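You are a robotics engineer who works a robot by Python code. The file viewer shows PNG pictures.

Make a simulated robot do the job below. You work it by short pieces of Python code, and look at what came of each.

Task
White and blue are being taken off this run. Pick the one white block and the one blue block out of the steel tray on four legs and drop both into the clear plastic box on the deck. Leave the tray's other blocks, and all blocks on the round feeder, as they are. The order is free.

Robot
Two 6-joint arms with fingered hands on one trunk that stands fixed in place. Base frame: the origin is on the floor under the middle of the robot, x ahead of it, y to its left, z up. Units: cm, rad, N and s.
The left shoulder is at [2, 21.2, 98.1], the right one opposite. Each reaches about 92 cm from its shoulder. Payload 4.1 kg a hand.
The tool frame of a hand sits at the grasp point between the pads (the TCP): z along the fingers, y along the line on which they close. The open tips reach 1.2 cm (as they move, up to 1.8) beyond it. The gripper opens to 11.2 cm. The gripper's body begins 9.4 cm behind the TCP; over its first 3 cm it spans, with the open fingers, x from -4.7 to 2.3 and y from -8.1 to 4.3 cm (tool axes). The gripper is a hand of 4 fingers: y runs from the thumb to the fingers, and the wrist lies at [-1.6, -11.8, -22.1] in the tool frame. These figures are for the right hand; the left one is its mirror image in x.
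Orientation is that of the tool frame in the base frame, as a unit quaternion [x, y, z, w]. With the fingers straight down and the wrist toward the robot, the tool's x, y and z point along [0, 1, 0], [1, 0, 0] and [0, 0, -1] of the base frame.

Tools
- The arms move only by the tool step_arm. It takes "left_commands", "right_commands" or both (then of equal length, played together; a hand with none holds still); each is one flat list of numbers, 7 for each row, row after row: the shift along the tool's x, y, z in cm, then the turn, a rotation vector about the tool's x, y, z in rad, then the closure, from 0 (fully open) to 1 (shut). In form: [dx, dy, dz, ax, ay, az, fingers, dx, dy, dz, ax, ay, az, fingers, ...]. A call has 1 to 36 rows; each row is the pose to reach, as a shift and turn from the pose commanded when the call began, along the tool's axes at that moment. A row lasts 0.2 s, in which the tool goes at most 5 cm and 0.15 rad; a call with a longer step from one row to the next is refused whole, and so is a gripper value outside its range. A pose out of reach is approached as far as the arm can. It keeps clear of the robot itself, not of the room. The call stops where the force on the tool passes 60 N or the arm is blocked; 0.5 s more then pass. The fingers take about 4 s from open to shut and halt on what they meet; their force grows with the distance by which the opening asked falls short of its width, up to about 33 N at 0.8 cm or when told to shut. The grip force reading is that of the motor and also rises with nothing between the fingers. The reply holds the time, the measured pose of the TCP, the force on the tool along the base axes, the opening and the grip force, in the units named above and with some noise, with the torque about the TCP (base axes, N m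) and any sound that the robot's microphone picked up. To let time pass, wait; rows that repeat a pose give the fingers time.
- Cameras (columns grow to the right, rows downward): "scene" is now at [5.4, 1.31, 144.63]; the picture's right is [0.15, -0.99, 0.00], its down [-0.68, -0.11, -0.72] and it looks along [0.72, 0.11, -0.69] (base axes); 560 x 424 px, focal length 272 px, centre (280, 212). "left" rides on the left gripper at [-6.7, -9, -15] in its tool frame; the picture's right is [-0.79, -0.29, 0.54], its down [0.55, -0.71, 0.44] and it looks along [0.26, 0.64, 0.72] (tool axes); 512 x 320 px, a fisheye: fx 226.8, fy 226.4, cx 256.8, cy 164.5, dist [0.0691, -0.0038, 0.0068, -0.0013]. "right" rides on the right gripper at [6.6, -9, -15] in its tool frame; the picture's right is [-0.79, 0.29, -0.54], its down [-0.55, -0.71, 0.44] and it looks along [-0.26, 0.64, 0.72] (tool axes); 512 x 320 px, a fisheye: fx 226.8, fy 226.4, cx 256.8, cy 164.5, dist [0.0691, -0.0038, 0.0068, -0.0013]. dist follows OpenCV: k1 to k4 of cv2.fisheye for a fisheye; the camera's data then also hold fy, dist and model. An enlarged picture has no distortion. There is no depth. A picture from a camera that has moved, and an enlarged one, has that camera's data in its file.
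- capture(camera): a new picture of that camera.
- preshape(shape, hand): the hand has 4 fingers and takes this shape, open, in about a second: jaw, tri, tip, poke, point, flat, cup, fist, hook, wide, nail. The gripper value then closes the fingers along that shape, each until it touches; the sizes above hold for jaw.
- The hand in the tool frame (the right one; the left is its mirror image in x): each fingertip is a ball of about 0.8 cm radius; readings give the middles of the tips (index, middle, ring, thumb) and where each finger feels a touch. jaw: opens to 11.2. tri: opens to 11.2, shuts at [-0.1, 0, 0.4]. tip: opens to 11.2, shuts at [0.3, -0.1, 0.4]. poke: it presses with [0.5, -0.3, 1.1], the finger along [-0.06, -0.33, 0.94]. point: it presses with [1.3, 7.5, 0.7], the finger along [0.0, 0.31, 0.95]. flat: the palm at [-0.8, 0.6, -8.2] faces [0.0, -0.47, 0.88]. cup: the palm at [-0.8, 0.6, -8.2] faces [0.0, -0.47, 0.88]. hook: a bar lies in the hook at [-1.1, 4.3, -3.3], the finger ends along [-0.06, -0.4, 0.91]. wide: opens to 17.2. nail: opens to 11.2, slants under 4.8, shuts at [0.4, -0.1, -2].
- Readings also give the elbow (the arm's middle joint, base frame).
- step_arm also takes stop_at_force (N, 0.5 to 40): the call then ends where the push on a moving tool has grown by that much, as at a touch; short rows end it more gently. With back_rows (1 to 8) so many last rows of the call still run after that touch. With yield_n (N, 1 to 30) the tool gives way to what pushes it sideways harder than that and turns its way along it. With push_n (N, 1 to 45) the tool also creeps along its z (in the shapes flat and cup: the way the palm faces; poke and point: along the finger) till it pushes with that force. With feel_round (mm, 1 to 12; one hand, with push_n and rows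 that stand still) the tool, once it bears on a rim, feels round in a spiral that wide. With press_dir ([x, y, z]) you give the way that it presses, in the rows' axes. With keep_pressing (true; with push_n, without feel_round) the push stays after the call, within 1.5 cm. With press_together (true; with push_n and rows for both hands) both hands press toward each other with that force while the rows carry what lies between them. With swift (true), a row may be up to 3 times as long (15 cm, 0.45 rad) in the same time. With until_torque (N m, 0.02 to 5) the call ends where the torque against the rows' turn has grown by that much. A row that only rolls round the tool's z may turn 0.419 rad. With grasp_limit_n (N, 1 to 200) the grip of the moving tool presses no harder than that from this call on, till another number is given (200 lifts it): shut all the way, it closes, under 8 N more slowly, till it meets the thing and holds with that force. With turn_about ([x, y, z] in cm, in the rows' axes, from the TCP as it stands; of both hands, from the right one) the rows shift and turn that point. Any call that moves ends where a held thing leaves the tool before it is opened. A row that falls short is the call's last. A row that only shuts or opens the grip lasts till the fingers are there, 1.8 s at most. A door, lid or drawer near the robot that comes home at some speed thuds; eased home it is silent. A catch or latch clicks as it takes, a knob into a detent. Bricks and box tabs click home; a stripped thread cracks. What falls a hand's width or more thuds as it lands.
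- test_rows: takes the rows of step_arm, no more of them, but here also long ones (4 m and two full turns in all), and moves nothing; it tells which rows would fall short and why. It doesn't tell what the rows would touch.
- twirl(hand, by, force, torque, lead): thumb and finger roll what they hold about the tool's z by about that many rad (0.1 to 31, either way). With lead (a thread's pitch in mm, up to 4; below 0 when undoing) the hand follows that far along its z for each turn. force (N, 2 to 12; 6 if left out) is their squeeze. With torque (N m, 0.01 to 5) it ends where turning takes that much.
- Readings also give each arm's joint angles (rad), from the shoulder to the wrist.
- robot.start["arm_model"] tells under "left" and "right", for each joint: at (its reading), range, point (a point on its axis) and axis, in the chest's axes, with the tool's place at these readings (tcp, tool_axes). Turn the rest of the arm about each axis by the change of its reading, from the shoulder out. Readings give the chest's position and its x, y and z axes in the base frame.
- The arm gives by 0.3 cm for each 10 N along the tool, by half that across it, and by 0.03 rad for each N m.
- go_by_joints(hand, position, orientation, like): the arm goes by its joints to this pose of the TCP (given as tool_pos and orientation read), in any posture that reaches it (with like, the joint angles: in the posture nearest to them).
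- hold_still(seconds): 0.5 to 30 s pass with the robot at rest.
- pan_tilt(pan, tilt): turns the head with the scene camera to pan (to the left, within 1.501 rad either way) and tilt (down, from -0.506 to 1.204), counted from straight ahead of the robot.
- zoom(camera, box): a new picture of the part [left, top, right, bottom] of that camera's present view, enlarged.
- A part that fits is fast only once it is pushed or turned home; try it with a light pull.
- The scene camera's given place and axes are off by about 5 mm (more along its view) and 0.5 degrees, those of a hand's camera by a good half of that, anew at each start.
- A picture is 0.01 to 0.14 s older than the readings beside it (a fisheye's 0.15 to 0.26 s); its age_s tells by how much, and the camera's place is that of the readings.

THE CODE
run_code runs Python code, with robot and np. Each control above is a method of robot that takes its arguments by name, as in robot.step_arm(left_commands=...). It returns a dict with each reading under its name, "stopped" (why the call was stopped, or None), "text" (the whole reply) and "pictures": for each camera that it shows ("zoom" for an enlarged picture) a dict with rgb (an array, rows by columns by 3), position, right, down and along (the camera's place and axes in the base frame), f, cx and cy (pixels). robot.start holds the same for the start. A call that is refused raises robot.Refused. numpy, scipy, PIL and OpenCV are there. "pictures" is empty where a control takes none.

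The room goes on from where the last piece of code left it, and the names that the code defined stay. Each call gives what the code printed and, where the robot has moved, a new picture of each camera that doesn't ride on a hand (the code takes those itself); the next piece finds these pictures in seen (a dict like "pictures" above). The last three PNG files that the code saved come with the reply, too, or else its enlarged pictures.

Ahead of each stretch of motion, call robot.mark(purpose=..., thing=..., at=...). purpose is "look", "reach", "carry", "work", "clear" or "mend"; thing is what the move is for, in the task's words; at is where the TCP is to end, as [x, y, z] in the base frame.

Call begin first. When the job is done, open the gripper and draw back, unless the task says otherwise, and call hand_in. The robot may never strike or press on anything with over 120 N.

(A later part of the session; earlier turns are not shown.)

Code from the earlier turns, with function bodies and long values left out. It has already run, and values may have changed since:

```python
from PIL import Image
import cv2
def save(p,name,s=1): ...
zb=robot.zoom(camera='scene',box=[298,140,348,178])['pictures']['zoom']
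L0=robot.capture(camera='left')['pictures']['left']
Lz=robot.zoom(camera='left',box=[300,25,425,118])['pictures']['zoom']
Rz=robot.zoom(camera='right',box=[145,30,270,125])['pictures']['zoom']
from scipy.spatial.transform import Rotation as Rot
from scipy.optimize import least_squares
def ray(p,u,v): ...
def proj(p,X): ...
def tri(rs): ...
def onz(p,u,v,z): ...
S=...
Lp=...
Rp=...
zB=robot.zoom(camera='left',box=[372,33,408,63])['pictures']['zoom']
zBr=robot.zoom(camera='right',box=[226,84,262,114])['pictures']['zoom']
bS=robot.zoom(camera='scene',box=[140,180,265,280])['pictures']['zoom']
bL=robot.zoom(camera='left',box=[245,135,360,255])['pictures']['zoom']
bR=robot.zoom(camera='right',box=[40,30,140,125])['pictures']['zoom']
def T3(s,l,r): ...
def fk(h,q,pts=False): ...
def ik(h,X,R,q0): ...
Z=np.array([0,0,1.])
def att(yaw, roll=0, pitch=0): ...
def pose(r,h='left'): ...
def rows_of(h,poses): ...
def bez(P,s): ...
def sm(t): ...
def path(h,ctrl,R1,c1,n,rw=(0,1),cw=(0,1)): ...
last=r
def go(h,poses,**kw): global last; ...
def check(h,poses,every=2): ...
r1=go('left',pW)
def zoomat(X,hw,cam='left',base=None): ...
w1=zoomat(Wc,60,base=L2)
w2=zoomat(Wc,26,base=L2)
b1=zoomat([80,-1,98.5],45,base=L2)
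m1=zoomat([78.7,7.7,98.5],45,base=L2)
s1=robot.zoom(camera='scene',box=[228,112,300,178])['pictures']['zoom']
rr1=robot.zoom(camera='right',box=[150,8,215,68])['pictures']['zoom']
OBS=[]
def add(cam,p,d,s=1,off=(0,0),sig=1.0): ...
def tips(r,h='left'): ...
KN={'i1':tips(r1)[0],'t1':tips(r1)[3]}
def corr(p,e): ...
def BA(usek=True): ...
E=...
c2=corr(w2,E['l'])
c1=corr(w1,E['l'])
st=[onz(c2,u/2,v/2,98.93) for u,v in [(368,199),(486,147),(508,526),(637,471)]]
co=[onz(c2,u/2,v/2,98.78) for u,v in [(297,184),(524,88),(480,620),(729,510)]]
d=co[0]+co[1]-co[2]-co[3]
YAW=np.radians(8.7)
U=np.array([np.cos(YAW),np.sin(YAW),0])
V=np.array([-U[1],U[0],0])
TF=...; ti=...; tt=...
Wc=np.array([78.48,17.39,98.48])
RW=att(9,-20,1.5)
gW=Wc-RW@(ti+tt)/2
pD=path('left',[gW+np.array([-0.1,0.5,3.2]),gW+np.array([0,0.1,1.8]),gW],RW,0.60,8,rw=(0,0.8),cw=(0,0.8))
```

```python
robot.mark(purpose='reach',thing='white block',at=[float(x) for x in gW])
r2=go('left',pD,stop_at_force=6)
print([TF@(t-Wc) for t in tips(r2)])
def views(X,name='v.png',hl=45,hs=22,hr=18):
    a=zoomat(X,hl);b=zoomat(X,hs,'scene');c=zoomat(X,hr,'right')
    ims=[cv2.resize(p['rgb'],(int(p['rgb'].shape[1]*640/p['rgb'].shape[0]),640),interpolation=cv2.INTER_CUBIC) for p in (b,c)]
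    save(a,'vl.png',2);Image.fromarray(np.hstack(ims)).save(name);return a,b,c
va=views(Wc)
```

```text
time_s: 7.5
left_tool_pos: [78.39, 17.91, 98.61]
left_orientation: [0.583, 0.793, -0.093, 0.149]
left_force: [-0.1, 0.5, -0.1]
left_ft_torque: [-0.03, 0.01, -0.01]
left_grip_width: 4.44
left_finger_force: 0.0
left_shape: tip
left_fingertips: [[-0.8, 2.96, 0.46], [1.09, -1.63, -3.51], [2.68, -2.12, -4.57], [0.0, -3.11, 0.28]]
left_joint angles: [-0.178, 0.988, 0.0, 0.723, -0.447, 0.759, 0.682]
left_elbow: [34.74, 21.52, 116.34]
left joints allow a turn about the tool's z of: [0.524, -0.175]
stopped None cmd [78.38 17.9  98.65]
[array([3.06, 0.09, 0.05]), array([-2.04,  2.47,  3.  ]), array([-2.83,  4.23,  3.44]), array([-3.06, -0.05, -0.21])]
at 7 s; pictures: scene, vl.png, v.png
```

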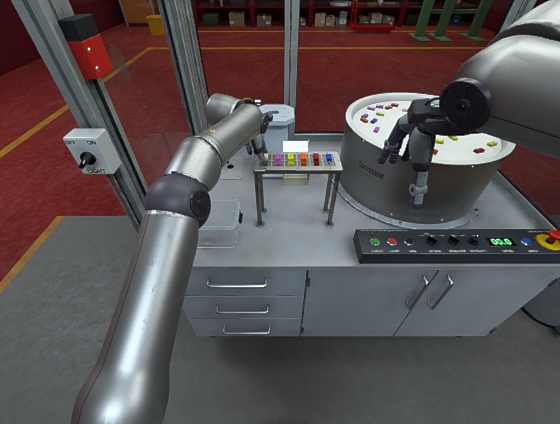

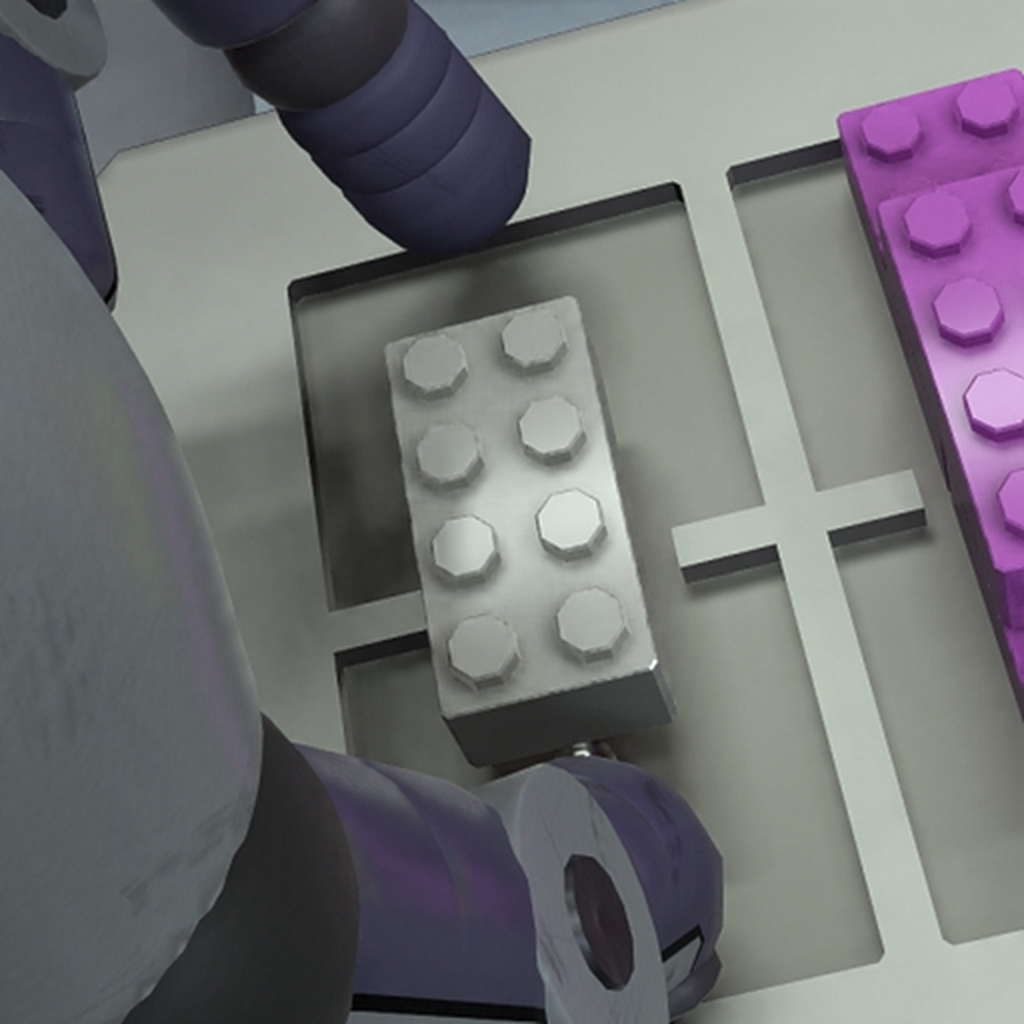

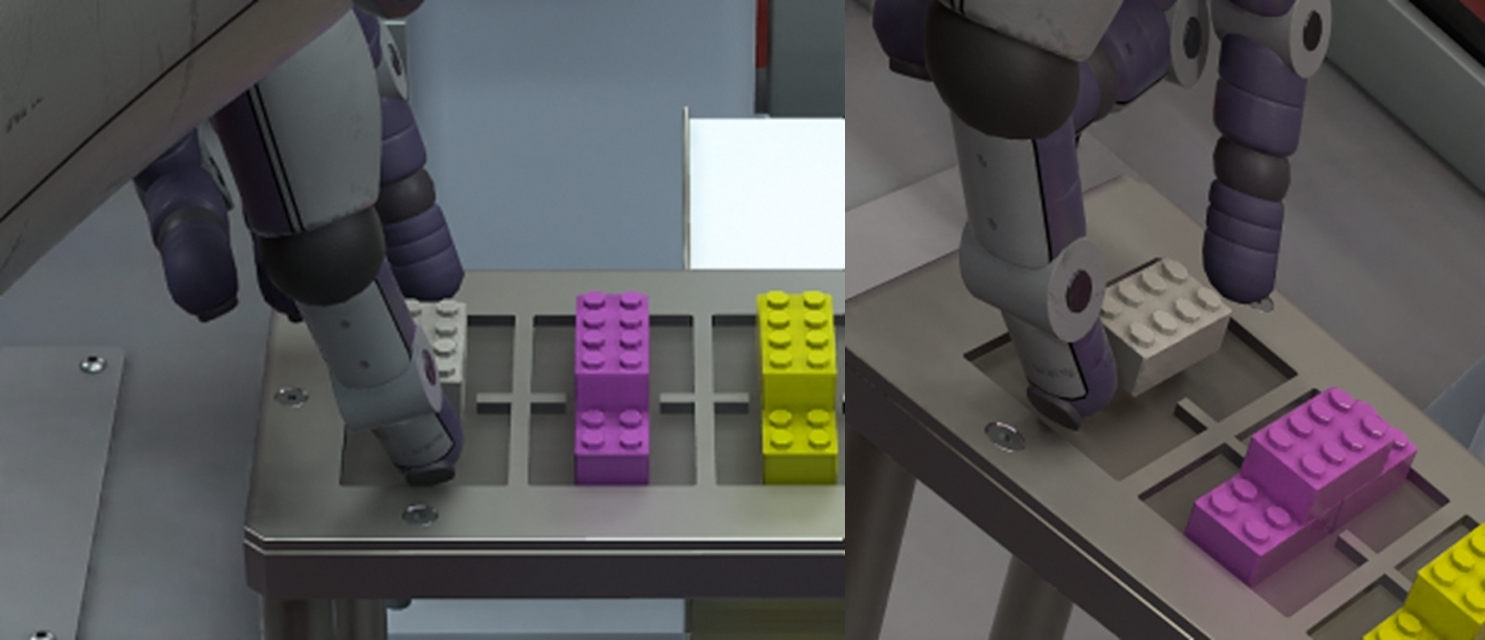

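```python
def overlay(ps,r,C,name='ov.png'):
    ims=[]
    for p,c in zip(ps,'lsr'):
        s=640/p['rgb'].shape[0];q=corr(p,E[c])
        im=cv2.resize(p['rgb'],None,fx=s,fy=s,interpolation=cv2.INTER_CUBIC)
        for t in (tips(r)[0],tips(r)[3]):
            w=t-q['position'];w/=np.linalg.norm(w);a=np.cross(w,Z);a/=np.linalg.norm(a);b=np.cross(w,a)
            pts=np.array([proj(q,t+.8*(a*np.cos(x)+b*np.sin(x)))*s for x in np.linspace(0,6.283,40)]).astype(np.int32)
            cv2.polylines(im,[pts],True,(0,255,0),1)
        pts=np.array([proj(q,C+U*a*1.58+V*b*.78+Z*.3)*s for a,b in [(1,1),(1,-1),(-1,-1),(-1,1)]]).astype(np.int32)
        cv2.polylines(im,[pts],True,(255,0,0),1);ims.append(im)
    Image.fromarray(np.hstack(ims)).save(name)
overlay(va,r2,Wc)
cl=corr(va[0],E['l'])
print(np.mean([onz(cl,u/2,v/2,98.93) for u,v in [(434,361),(533,336),(482,648),(591,620)]],0))
```

```text
[78.28 17.68 98.93]
at 7 s; pictures: none, as the robot has not moved
```

View /workdir/runs/start0/ov.png

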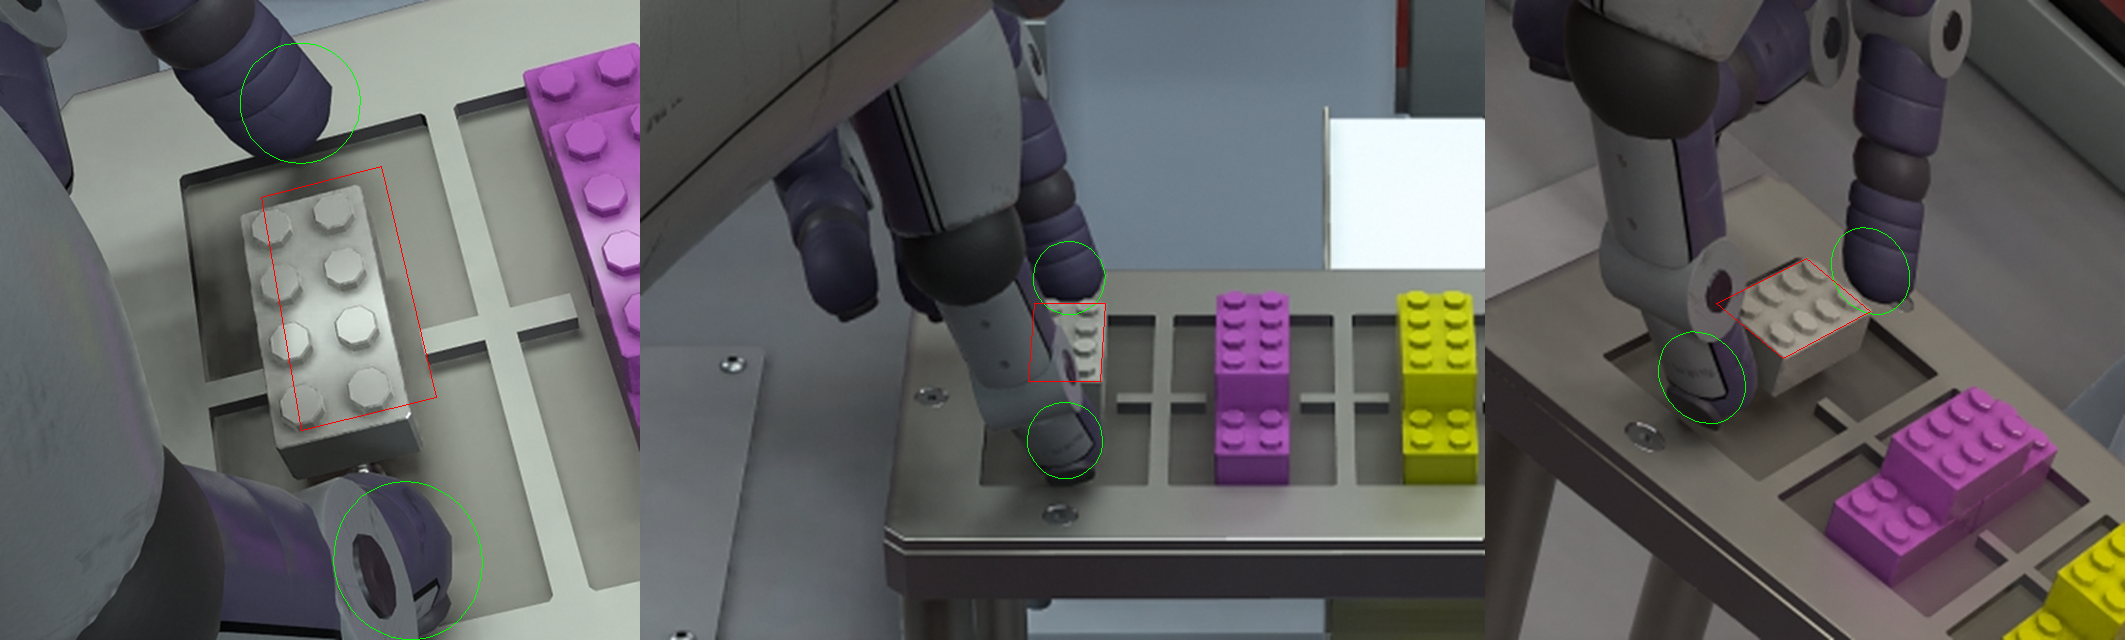

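```python
def rel(p,r):
    X,R=pose(r);return np.round(R.T@(p['position']-X),2).tolist(),np.round(R.T@p['right'],4).tolist(),np.round(R.T@p['along'],4).tolist(),p['f'],p['cx'],p['cy'],p['age_s']
vb=views(Wc)
print(rel(L0,robot.start));print(rel(w1,r1));print(rel(w2,r1));print(rel(va[0],r2));print(rel(vb[0],r2))
print(E)
overlay(vb,r2,Wc,'ov2.png')
```

```text
([-6.66, -9.07, -15.12], [-0.7926, -0.2867, 0.5383], [0.258, 0.6423, 0.7217], 226.8, 256.8, 164.5, 0.258)
([-6.87, -9.06, -15.07], [-0.7936, -0.287, 0.5366], [0.2566, 0.6418, 0.7227], 852.8, 124.5, 1.7, 0.246)
([-6.87, -9.06, -15.07], [-0.7936, -0.287, 0.5366], [0.2566, 0.6418, 0.7227], 1910.0, -12.3, -267.3, 0.246)
([-6.64, -8.97, -15.02], [-0.7915, -0.2879, 0.5391], [0.2585, 0.6414, 0.7223], 1213.3, 202.7, -2.8, 0.251)
([-6.64, -8.97, -15.02], [-0.7915, -0.2879, 0.5391], [0.2585, 0.6414, 0.7223], 1213.3, 202.7, -2.8, 0.251)
{'s': array([-0.17, -0.33, -0.02,  0.  ,  0.  ,  0.  ]), 'l': array([-0.4 ,  0.14,  0.12,  0.01,  0.  ,  0.  ]), 'r': array([ 0.38,  0.42, -0.4 , -0.01,  0.  ,  0.01])}
at 7 s; pictures: vl.png, v.png
```

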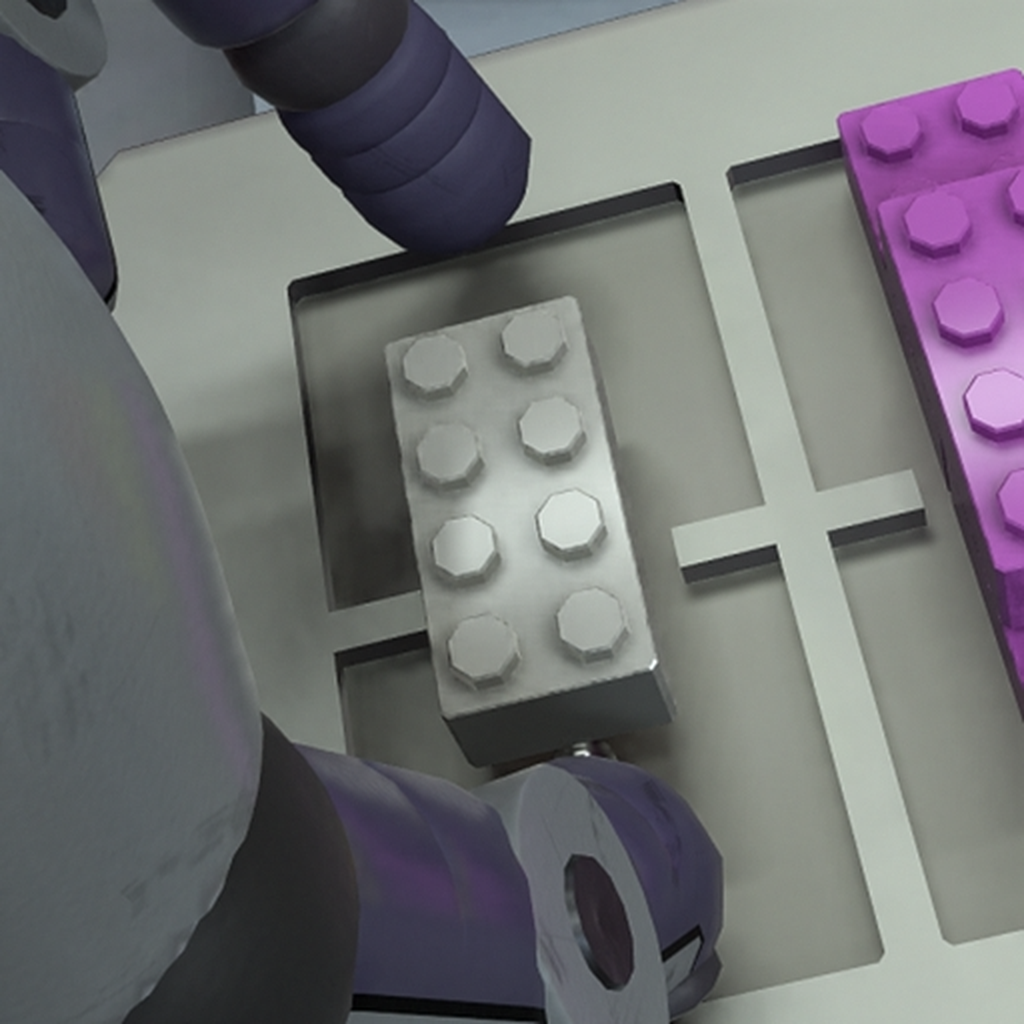

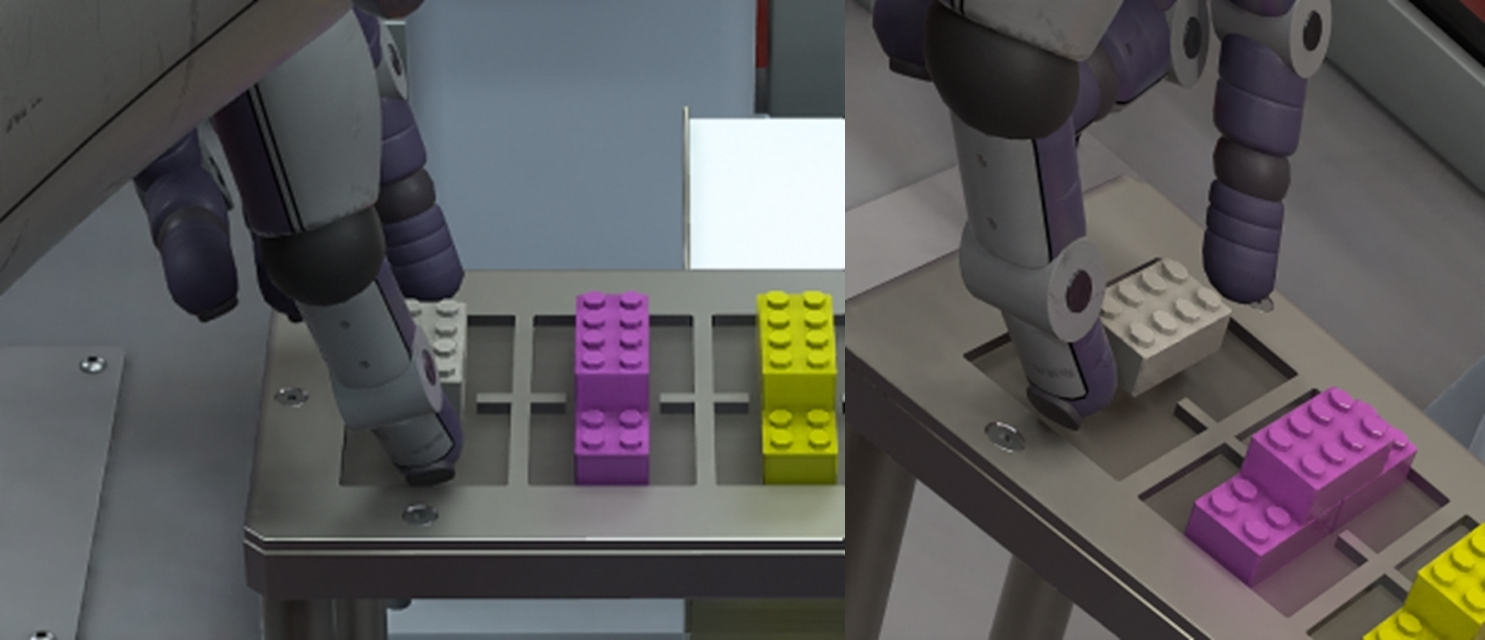

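```python
gW2=gW-0.15*U
robot.mark(purpose='reach',thing='white block',at=[float(x) for x in gW2])
r3=go('left',[(gW2,RW,0.63),(gW2,RW,1.0)],grasp_limit_n=7)
print([TF@(t-Wc) for t in tips(r3)])
vc=views(Wc)
```

```text
time_s: 9.1
left_tool_pos: [78.14, 17.88, 98.61]
left_orientation: [0.583, 0.793, -0.093, 0.149]
left_force: [0.1, 0.1, 0.9]
left_ft_torque: [0.0, 0.02, 0.03]
left_grip_width: 2.51
left_finger_force: 6.4
left_shape: tip
left_fingertips: [[-0.77, 1.97, 0.48], [1.07, -1.91, -4.32], [2.68, -2.45, -5.39], [0.06, -2.38, 0.26]]
left_touch: [[-0.67, 1.44, 0.5], -, -, [0.08, -1.8, 0.4]]
left_joint angles: [-0.178, 0.977, 0.0, 0.744, -0.452, 0.749, 0.689]
left_elbow: [34.18, 21.72, 116.79]
left joints allow a turn about the tool's z of: [0.524, -0.349]
stopped None cmd [78.23 17.87 98.65]
[array([ 1.83, -0.04, -0.  ]), array([-2.63,  2.69,  3.76]), array([-3.47,  4.46,  4.2 ]), array([-2.6 ,  0.13, -0.2 ])]
at 9 s; pictures: scene, vl.png, v.png
```

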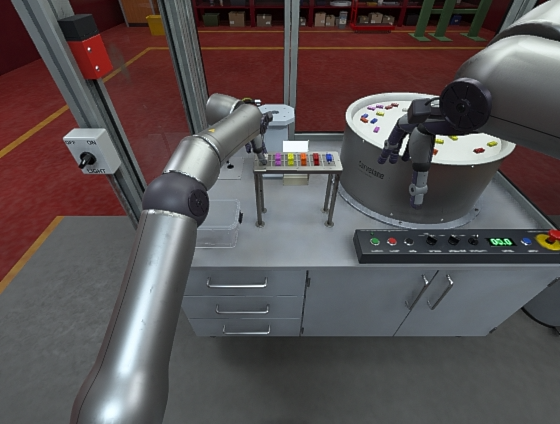

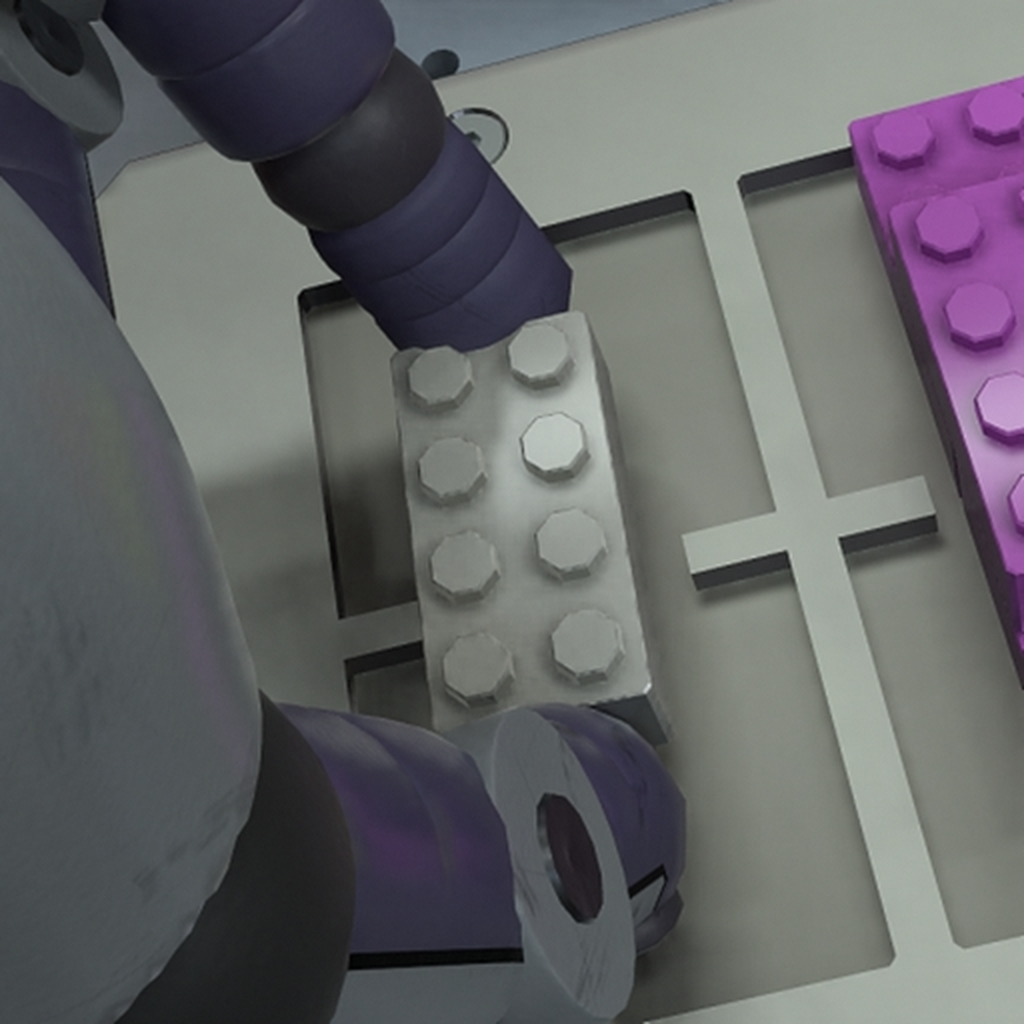

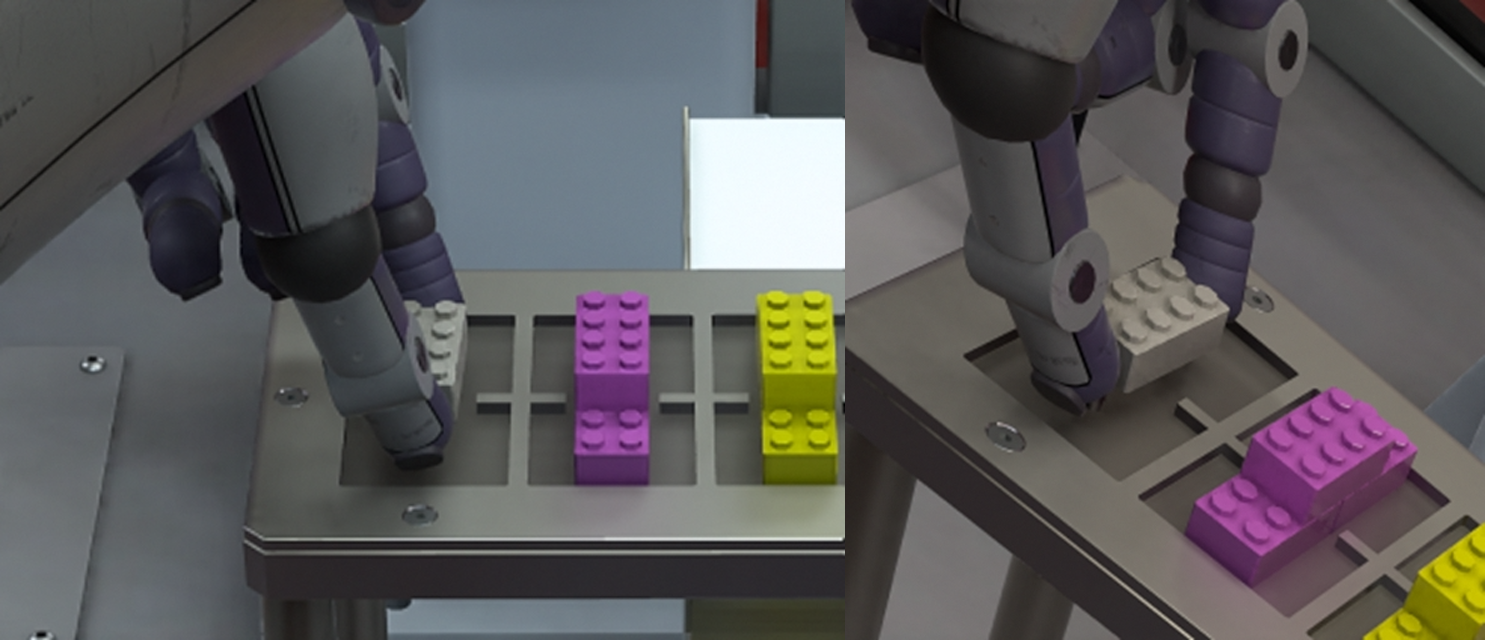

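```python
cS,cL,cR=corr(bS,E['s']),corr(bL,E['l']),corr(bR,E['r'])
def T3(s,l,r): print(*tri([ray(cS,s[0]/2,s[1]/2),ray(cL,l[0]/1.5,l[1]/1.5),ray(cR,(r[0]-768)/1.5,r[1]/1.5)]))
T3((313,684),(310,623),(894,485));T3((801,573),(582,371),(1292,641));T3((482,204),(203,250),(1231,310));T3((424,235),(185,299),(1170,297))
for z in (83,83.5,84):
    print(z,' S',[onz(cS,u/2,v/2,z)[:2] for u,v in [(640,174),(590,393),(385,285),(845,285)]])
    print(' L',[onz(cL,u/1.5,v/1.5,z)[:2] for u,v in [(310,160),(400,365),(187,350),(520,170)]])
    print(' R',[onz(cR,(u-768)/1.5,v/1.5,z)[:2] for u,v in [(1320,365),(1140,440),(1085,292),(1390,510)]])
for a in [(9,-20,1.5),(9,-10,-10),(9,-5,-10),(5,-5,-10),(0,-5,-10),(0,-5,-15),(0,0,-12),(-10,-5,-10)]:
    q,e=ik('left',np.array([66,33,80.5]),att(*a),last['left_joint angles']);PP=fk('left',q,True)[2]
    print(a,q,round(e,2),PP[3],PP[5])
```

```text
[53.51 44.24 72.37] [0.06 0.11 0.07]
[61.71 27.19 72.25] [0.05 0.03 0.04]
[70.58 41.82 82.49] [0.08 0.07 0.04]
[68.29 43.34 82.52] [0.05 0.05 0.03]
83  S [array([72.68, 35.78]), array([60.47, 33.51]), array([64.85, 43.42]), array([67.53, 25.7 ])]
 L [array([72.76, 34.76]), array([60.31, 33.19]), array([65.12, 43.48]), array([67.41, 25.25])]
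 R [array([71.74, 36.49]), array([60.06, 34.16]), array([64.5 , 43.84]), array([67.32, 25.89])]
83.5  S [array([72.13, 35.5 ]), array([60.03, 33.25]), array([64.37, 43.08]), array([67.03, 25.5 ])]
 L [array([72.41, 34.61]), array([60.07, 33.06]), array([64.84, 43.26]), array([67.1 , 25.19])]
 R [array([71.38, 36.02]), array([59.82, 33.71]), array([64.22, 43.29]), array([67.01, 25.52])]
84  S [array([71.59, 35.23]), array([59.59, 32.99]), array([63.89, 42.74]), array([66.53, 25.31])]
 L [array([72.05, 34.47]), array([59.83, 32.92]), array([64.55, 43.03]), array([66.8 , 25.13])]
 R [array([71.02, 35.55]), array([59.58, 33.26]), array([63.93, 42.74]), array([66.7 , 25.16])]
(9, -20, 1.5) [ 0.2   0.76  0.    1.59 -0.22  0.03  0.29] 1.36 [ 29.84  34.98 119.06] [ 51.65  39.42 100.2 ]
(9, -10, -10) [ 0.13  0.81  0.    1.48 -0.71  0.38  0.77] 0.0 [ 31.36  32.67 118.36] [ 56.81  35.81 103.74]
(9, -5, -10) [ 0.11  0.82  0.    1.49 -0.88  0.43  0.9 ] 0.0 [ 31.58  32.06 118.38] [ 57.45  34.02 104.13]
(5, -5, -10) [ 0.11  0.82  0.    1.46 -0.78  0.43  0.73] 0.0 [ 31.7   32.05 118.22] [ 57.54  34.62 104.13]
(0, -5, -10) [ 0.11  0.83  0.    1.41 -0.63  0.44  0.51] 0.0 [ 31.9   32.02 117.93] [ 57.71  35.35 104.13]
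(0, -5, -15) [ 0.1   0.89  0.    1.24 -0.47  0.63  0.36] 0.0 [ 33.18  31.2  116.32] [ 59.78  35.66 104.72]
(0, 0, -12) [ 0.08  0.86  0.    1.39 -0.73  0.53  0.57] 0.0 [ 32.46  31.07 117.56] [ 58.87  33.58 104.61]
(-10, -5, -10) [ 0.12  0.86  0.    1.3  -0.37  0.51  0.09] 0.0 [ 32.42  32.04 117.11] [ 58.24  36.75 104.13]
at 9 s; pictures: none, as the robot has not moved
```

```python
RX=att(5,-5,-10);gX=np.array([66.0,33.8,80.6])
pC=path('left',[gW2+[-0.3,0.5,8],[67,33,108],[66,33.8,97],gX],RX,1.0,17,rw=(0.25,0.85))
check('left',pC,1)
```

```text
every row is in reach
left fingertips at the last pose, as now bent (base frame): [[67.9, 33.4, 79.9], [64.5, 34.9, 85.1], [63.8, 36.5, 86.1], [63.6, 33.3, 80.7]]
0 [78.2  17.91 99.05] 1.0 [-0.18  0.98  0.    0.74 -0.46  0.76  0.7 ] 0.0 wrist [ 63.67  22.85 118.97]
1 [ 78.02  18.17 100.15] 1.0 [-0.19  0.97  0.    0.7  -0.44  0.8   0.68] 0.0 wrist [ 63.48  23.11 120.07]
2 [ 77.44  18.96 101.63] 1.0 [-0.19  0.95  0.    0.69 -0.43  0.82  0.66] 0.0 wrist [ 62.91  23.89 121.55]
3 [ 76.35  20.43 103.04] 1.0 [-0.17  0.89  0.    0.75 -0.42  0.82  0.64] 0.0 wrist [ 61.81  25.37 122.96]
4 [ 74.79  22.51 103.98] 1.0 [-0.15  0.81  0.    0.87 -0.42  0.78  0.63] 0.0 wrist [ 60.25  27.45 123.9 ]
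5 [ 72.92  24.99 104.16] 1.0 [-0.12  0.74  0.    0.96 -0.4   0.77  0.6 ] 0.0 wrist [ 58.72  29.77 124.36]
6 [ 70.95  27.57 103.34] 1.0 [-0.09  0.69  0.    1.03 -0.39  0.77  0.54] 0.0 wrist [ 57.56  31.95 124.17]
7 [ 69.17  29.88 101.41] 1.0 [-0.05  0.66  0.    1.11 -0.4   0.75  0.51] 0.0 wrist [ 56.64  33.82 122.85]
8 [67.83 31.59 98.6 ] 1.0 [-0.01  0.65  0.    1.2  -0.42  0.71  0.49] 0.0 wrist [ 56.18  35.06 120.62]
9 [66.97 32.66 95.38] 1.0 [ 0.02  0.66  0.    1.26 -0.45  0.67  0.48] 0.0 wrist [ 56.21  35.64 117.92]
10 [66.47 33.27 92.11] 1.0 [ 0.04  0.69  0.    1.31 -0.5   0.63  0.5 ] 0.0 wrist [ 56.58  35.75 115.1 ]
11 [66.2  33.58 89.02] 1.0 [ 0.06  0.72  0.    1.34 -0.55  0.6   0.52] 0.0 wrist [ 57.12  35.58 112.39]
12 [66.07 33.72 86.26] 1.0 [ 0.07  0.76  0.    1.36 -0.6   0.58  0.55] 0.0 wrist [ 57.61  35.34 109.89]
13 [66.02 33.78 83.93] 1.0 [ 0.09  0.78  0.    1.4  -0.65  0.52  0.6 ] 0.0 wrist [ 57.56  35.4  107.56]
14 [66.   33.8  82.15] 1.0 [ 0.1   0.8   0.    1.42 -0.7   0.47  0.64] 0.0 wrist [ 57.54  35.41 105.78]
15 [66.  33.8 81. ] 1.0 [ 0.11  0.82  0.    1.44 -0.73  0.45  0.67] 0.0 wrist [ 57.54  35.42 104.63]
16 [66.  33.8 80.6] 1.0 [ 0.12  0.82  0.    1.44 -0.74  0.44  0.69] 0.0 wrist [ 57.54  35.42 104.23]
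at 9 s; pictures: scene
```

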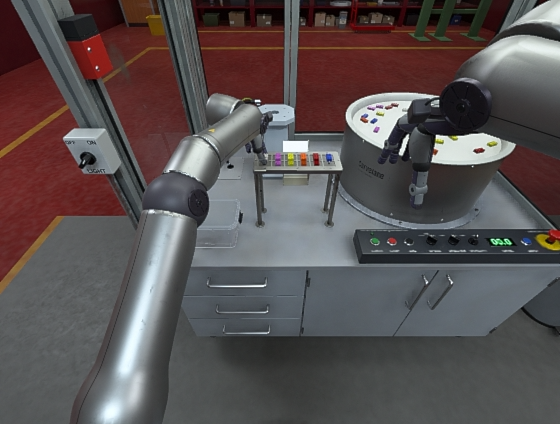

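```python
robot.mark(purpose='carry',thing='white block',at=[float(x) for x in gX])
r4=go('left',pC)
vd=views(gX+[0,0,0],hl=110,hs=50,hr=50)
```

```text
time_s: 12.9
left_tool_pos: [66.19, 33.61, 80.62]
left_orientation: [0.61, 0.786, -0.097, -0.018]
left_force: [-0.2, -0.5, -0.5]
left_ft_torque: [0.0, 0.0, 0.01]
left_grip_width: 2.65
left_finger_force: 7.3
left_shape: tip
left_fingertips: [[-0.77, 1.97, 0.48], [1.08, -1.99, -5.46], [2.81, -2.32, -6.33], [0.02, -2.38, 0.32]]
left_touch: [[-0.73, 1.41, 0.35], -, -, [-0.1, -1.79, 0.36]]
left_joint angles: [0.115, 0.829, 0.0, 1.426, -0.724, 0.445, 0.672]
left_elbow: [31.33, 32.5, 117.83]
left joints allow a turn about the tool's z of: [0.0, -1.222]
stopped None cmd [66.  33.8 80.6]
at 13 s; pictures: scene, vl.png, v.png
```

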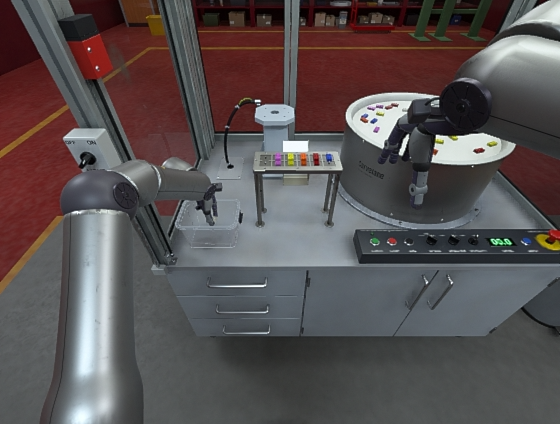

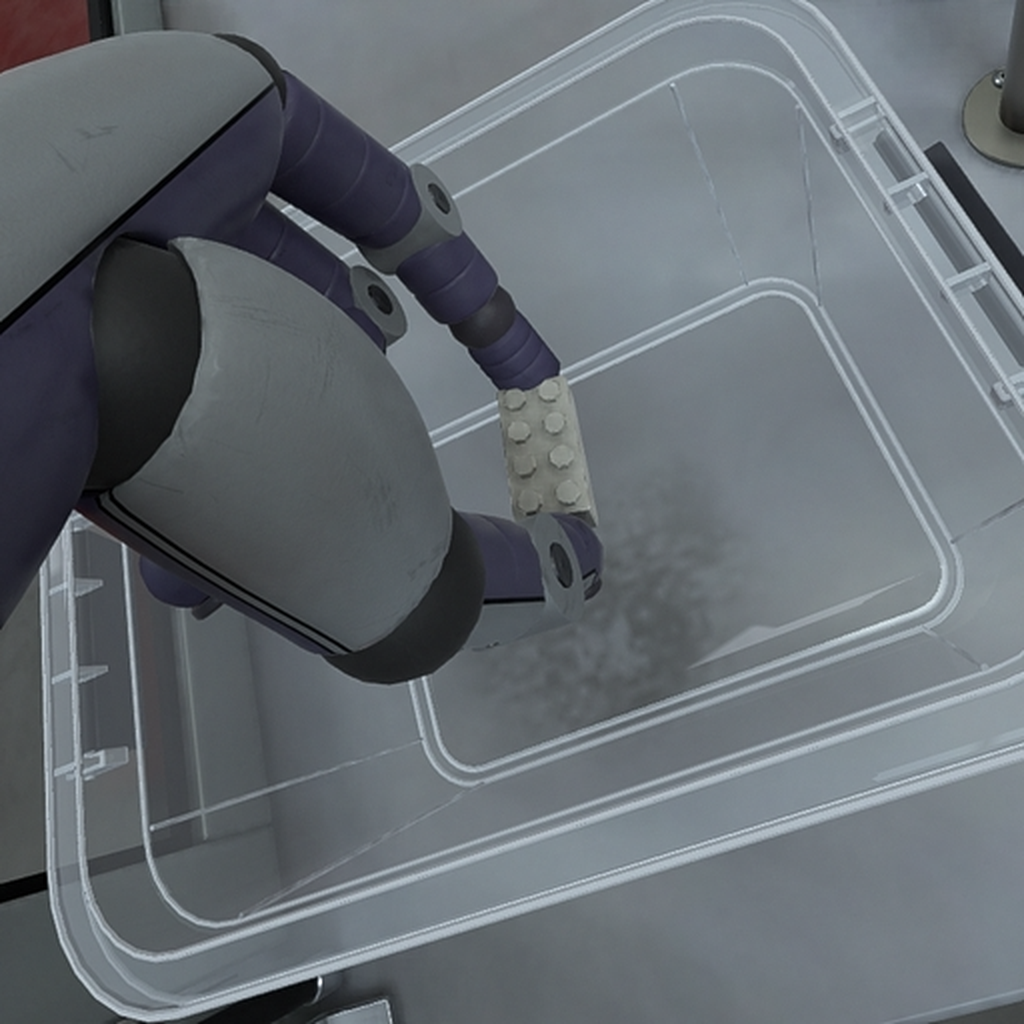

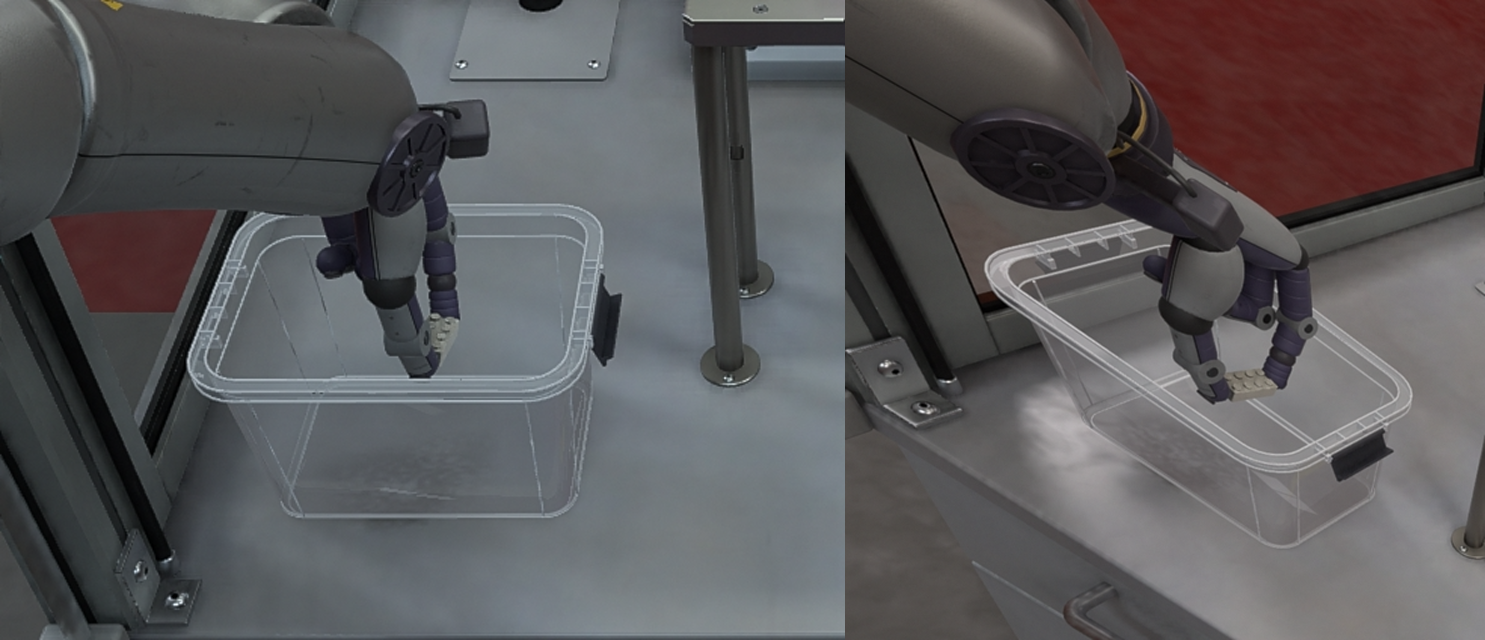

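```python
robot.mark(purpose='clear',thing='white block',at=[float(x) for x in gX])
r5=go('left',[(gX,RX,0.58)])
ve=views(gX+[0,0,-4],hl=100,hs=50,hr=50)
Bc=np.array([81.57,-2.48,98.46])
ti=np.array([-0.78,2.10,0.47]);tt=np.array([0.02,-2.38,0.27])
for a in [(9,-20,5),(9,-25,3),(9,-25,5),(9,-25,7),(9,-30,3),(9,-30,5),(9,-30,7),(9,-35,3),(9,-35,5),(13,-30,5),(13,-30,7),(13,-35,4),(13,-35,6),(16,-35,4),(13,-40,3)]:
    Rw=att(*a);g=Bc-Rw@(ti+tt)/2;q,e=ik('left',g,Rw,r3['left_joint angles'])
    print(a,'index',TF@(g+Rw@ti-Bc),'ring',TF@(g+Rw@[2.7,-2.1,-4.5]-Bc),'mid',TF@(g+Rw@[1.1,-1.6,-3.5]-Bc),'ringPIP',TF@(g+Rw@[3.3,2.8,-4.3]-Bc),q,round(e,2))
```

```text
time_s: 14.6
left_tool_pos: [66.18, 33.62, 80.63]
left_orientation: [0.61, 0.786, -0.097, -0.018]
left_force: [-0.7, -0.2, -0.3]
left_mean force: [-0.13, -0.04, -0.04]
left_ft_torque: [0.01, 0.01, -0.01]
left_grip_width: 4.63
left_finger_force: 0.1
left_shape: tip
left_fingertips: [[-0.87, 3.04, 0.52], [1.05, -1.65, -3.38], [2.65, -2.14, -4.65], [0.0, -3.25, 0.29]]
left_joint angles: [0.115, 0.829, 0.0, 1.428, -0.724, 0.445, 0.672]
left_elbow: [31.33, 32.5, 117.83]
left joints allow a turn about the tool's z of: [0.0, -1.222]
stopped None cmd [66.  33.8 80.6]
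(9, -20, 5) index [ 2.26 -0.06  0.24] ring [-2.95  4.15  3.34] mid [-2.13  2.41  2.99] ringPIP [1.83 5.41 3.37] [-0.44  1.3   0.    0.38 -0.68  0.84  1.  ] 2.15
(9, -25, 3) index [ 2.27 -0.05  0.2 ] ring [-2.85  4.46  3.01] mid [-2.05  2.69  2.8 ] ringPIP [1.93 5.68 2.83] [-0.42  1.29  0.    0.36 -0.57  0.82  0.97] 1.87
(9, -25, 5) index [ 2.26 -0.05  0.27] ring [-2.96  4.44  2.93] mid [-2.15  2.67  2.74] ringPIP [1.83 5.67 2.92] [-0.42  1.29  0.    0.37 -0.6   0.8   0.98] 1.33
(9, -25, 7) index [ 2.25 -0.05  0.35] ring [-3.05  4.43  2.85] mid [-2.24  2.66  2.68] ringPIP [1.73 5.65 3.02] [-0.42  1.3   0.    0.37 -0.63  0.77  0.99] 0.8
(9, -30, 3) index [ 2.27 -0.04  0.23] ring [-2.87  4.71  2.57] mid [-2.08  2.93  2.53] ringPIP [1.92 5.9  2.36] [-0.4   1.29  0.    0.34 -0.49  0.78  0.94] 1.08
(9, -30, 5) index [ 2.26 -0.04  0.31] ring [-2.96  4.7   2.5 ] mid [-2.16  2.91  2.47] ringPIP [1.84 5.88 2.45] [-0.4   1.3   0.    0.35 -0.51  0.76  0.95] 0.55
(9, -30, 7) index [ 2.24 -0.05  0.39] ring [-3.04  4.68  2.42] mid [-2.25  2.9   2.41] ringPIP [1.75 5.87 2.55] [-0.4   1.3   0.    0.36 -0.54  0.73  0.96] 0.03
(9, -35, 3) index [ 2.26 -0.03  0.26] ring [-2.88  4.93  2.12] mid [-2.1   3.14  2.24] ringPIP [1.92 6.07 1.87] [-0.38  1.3   0.    0.32 -0.39  0.75  0.91] 0.33
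(9, -35, 5) index [ 2.25 -0.03  0.34] ring [-2.95  4.92  2.04] mid [-2.17  3.13  2.19] ringPIP [1.85 6.06 1.96] [-0.38  1.23  0.    0.51 -0.48  0.62  0.98] 0.0
(13, -30, 5) index [2.25 0.11 0.31] ring [-3.28  4.48  2.5 ] mid [-2.36  2.76  2.47] ringPIP [1.42 6.   2.45] [-0.41  1.3   0.    0.37 -0.61  0.77  1.08] 0.3
(13, -30, 7) index [2.24 0.11 0.39] ring [-3.36  4.46  2.42] mid [-2.45  2.74  2.41] ringPIP [1.34 5.98 2.55] [-0.41  1.22  0.    0.57 -0.73  0.65  1.21] 0.0
(13, -35, 4) index [2.25 0.13 0.3 ] ring [-3.25  4.71  2.08] mid [-2.35  2.98  2.21] ringPIP [1.46 6.18 1.92] [-0.39  1.21  0.    0.59 -0.61  0.6   1.17] 0.0
(13, -35, 6) index [2.24 0.12 0.38] ring [-3.32  4.69  2.01] mid [-2.42  2.96  2.16] ringPIP [1.39 6.16 2.01] [-0.38  1.15  0.    0.75 -0.76  0.49  1.31] 0.0
(16, -35, 4) index [2.24 0.24 0.3 ] ring [-3.49  4.53  2.08] mid [-2.5   2.85  2.21] ringPIP [1.14 6.25 1.92] [-0.4   1.18  0.    0.68 -0.74  0.57  1.34] 0.0
(13, -40, 3) index [2.25 0.14 0.3 ] ring [-3.23  4.89  1.65] mid [-2.34  3.18  1.93] ringPIP [1.49 6.32 1.36] [-0.36  1.15  0.    0.74 -0.6   0.46  1.23] 0.0
at 15 s; pictures: scene, vl.png, v.png
```

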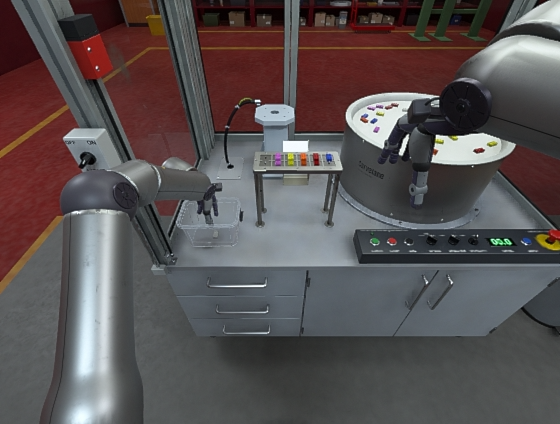

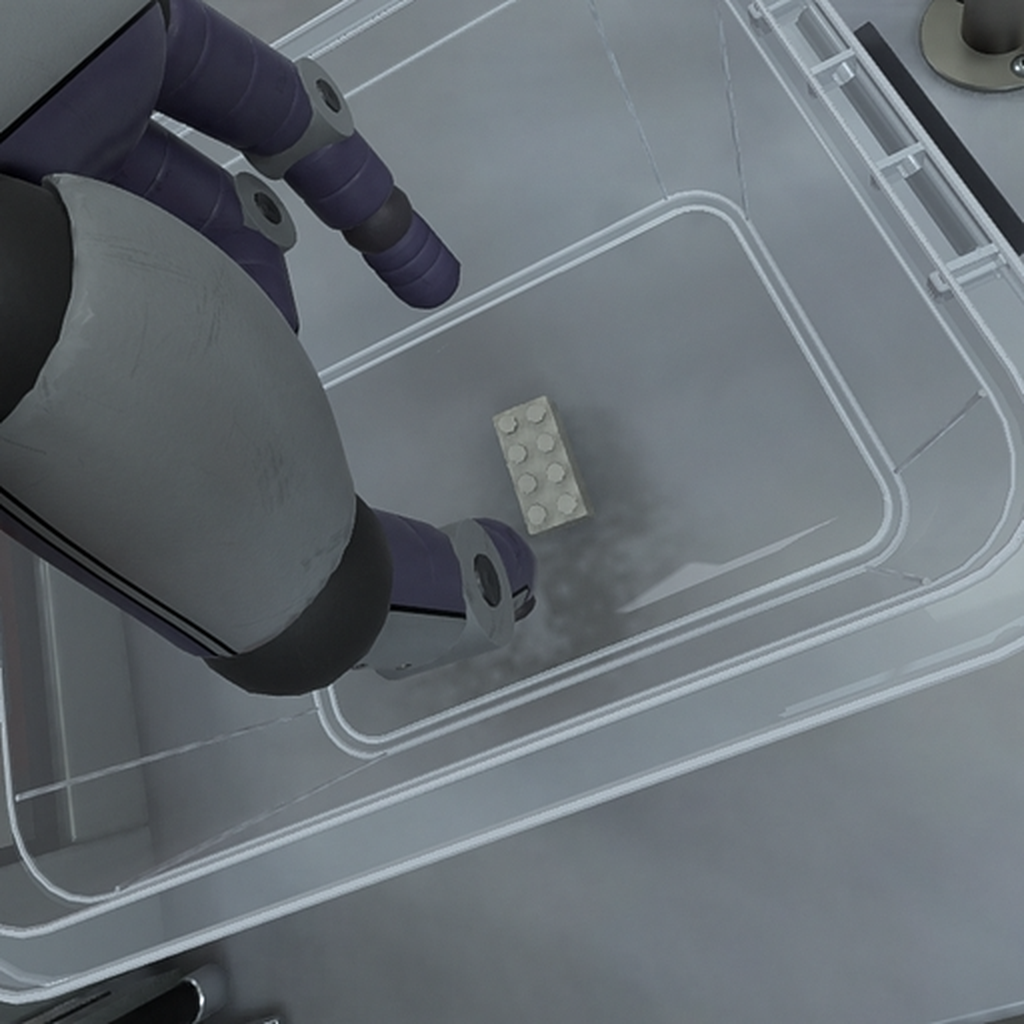

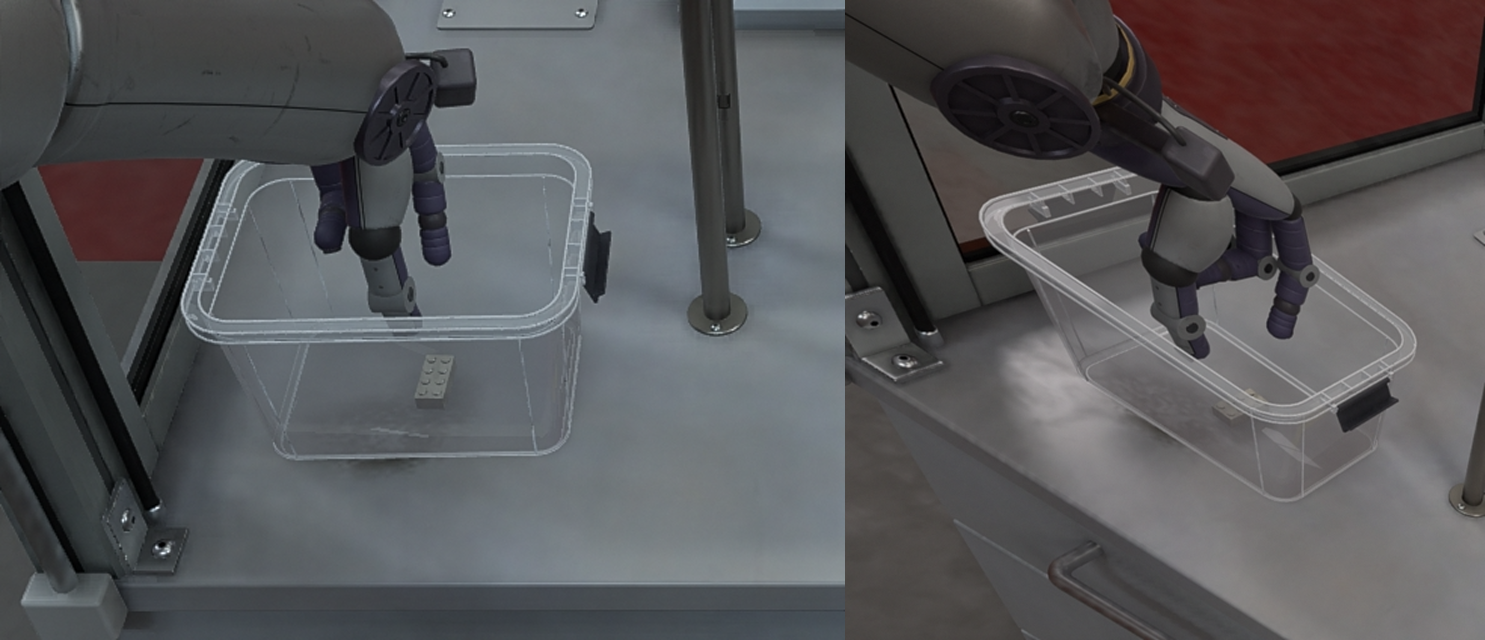

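```python
X5,R5=pose(r5)
def intool(l,rr_):
    X,e=tri([ray(corr(ve[0],E['l']),l[0]/2,l[1]/2),ray(corr(ve[2],E['r']),(rr_[0]-845)/1.25,rr_[1]/1.25)]);return R5.T@(X-X5),e
print('mid PIP',intool((266,207),(1267,268)));print('idx PIP',intool((327,94),(1310,276)));print('thumb IP',intool((486,578),(1192,328)))
for a in [(13,-35,4),(15,-35,3),(17,-35,2.5),(17,-35,3),(17,-37,1.5),(15,-37,2),(19,-35,2),(17,-33,4)]:
    Rw=att(*a);g=Bc-0.15*U-Rw@(ti+tt)/2;q,e=ik('left',g,Rw,r3['left_joint angles']);q2,e=ik('left',g-3*Rw[:,2],Rw,q)
    t=robot.test_rows(left_commands=rows_of('left',[(np.array([66,30,102.]),RX,.58),(np.array([74,12,104.]),Rw,.58),(g-3*Rw[:,2],Rw,.58),(g,Rw,.58)]))['text'].split('\n')[0]
    print(a,'index',TF@(Rw@(ti-tt)/2),q,round(q2[3],2),t)
k1=zoomat(gX+[0,1,4],28,'scene');k2=zoomat(gX+[0,1,3],24,'right')
Image.fromarray(np.hstack([cv2.resize(k1['rgb'],(1014,768),interpolation=cv2.INTER_CUBIC),cv2.resize(k2['rgb'],(768,768),interpolation=cv2.INTER_CUBIC)])).save('k.png')
```

```text
mid PIP (array([ 0.97,  4.37, -2.89]), array([0., 0.]))
idx PIP (array([-1.44,  5.17, -3.61]), array([0.01, 0.01]))
thumb IP (array([-0.46, -3.94, -1.78]), array([0.09, 0.09]))
(13, -35, 4) index [2.25 0.13 0.3 ] [-0.39  1.19  0.    0.63 -0.63  0.58  1.19] 0.71 every row is in reach
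(15, -35, 3) index [2.25 0.21 0.26] [-0.4   1.2   0.    0.6  -0.65  0.62  1.24] 0.69 every row is in reach
(17, -35, 2.5) index [2.25 0.28 0.25] [-0.4   1.2   0.    0.62 -0.69  0.63  1.31] 0.71 every row is in reach
(17, -35, 3) index [2.24 0.28 0.26] [-0.4   1.19  0.    0.66 -0.73  0.6   1.34] 0.75 every row is in reach
(17, -37, 1.5) index [2.25 0.29 0.22] [-0.39  1.18  0.    0.66 -0.67  0.59  1.32] 0.75 every row is in reach
(15, -37, 2) index [2.26 0.21 0.24] [-0.39  1.19  0.    0.64 -0.62  0.59  1.24] 0.72 every row is in reach
(19, -35, 2) index [2.24 0.36 0.23] [-0.41  1.2   0.    0.62 -0.73  0.65  1.37] 0.72 every row is in reach
(17, -33, 4) index [2.24 0.28 0.29] [-0.41  1.21  0.    0.62 -0.75  0.64  1.33] 0.71 every row is in reach
at 15 s; pictures: scene, k.png
```

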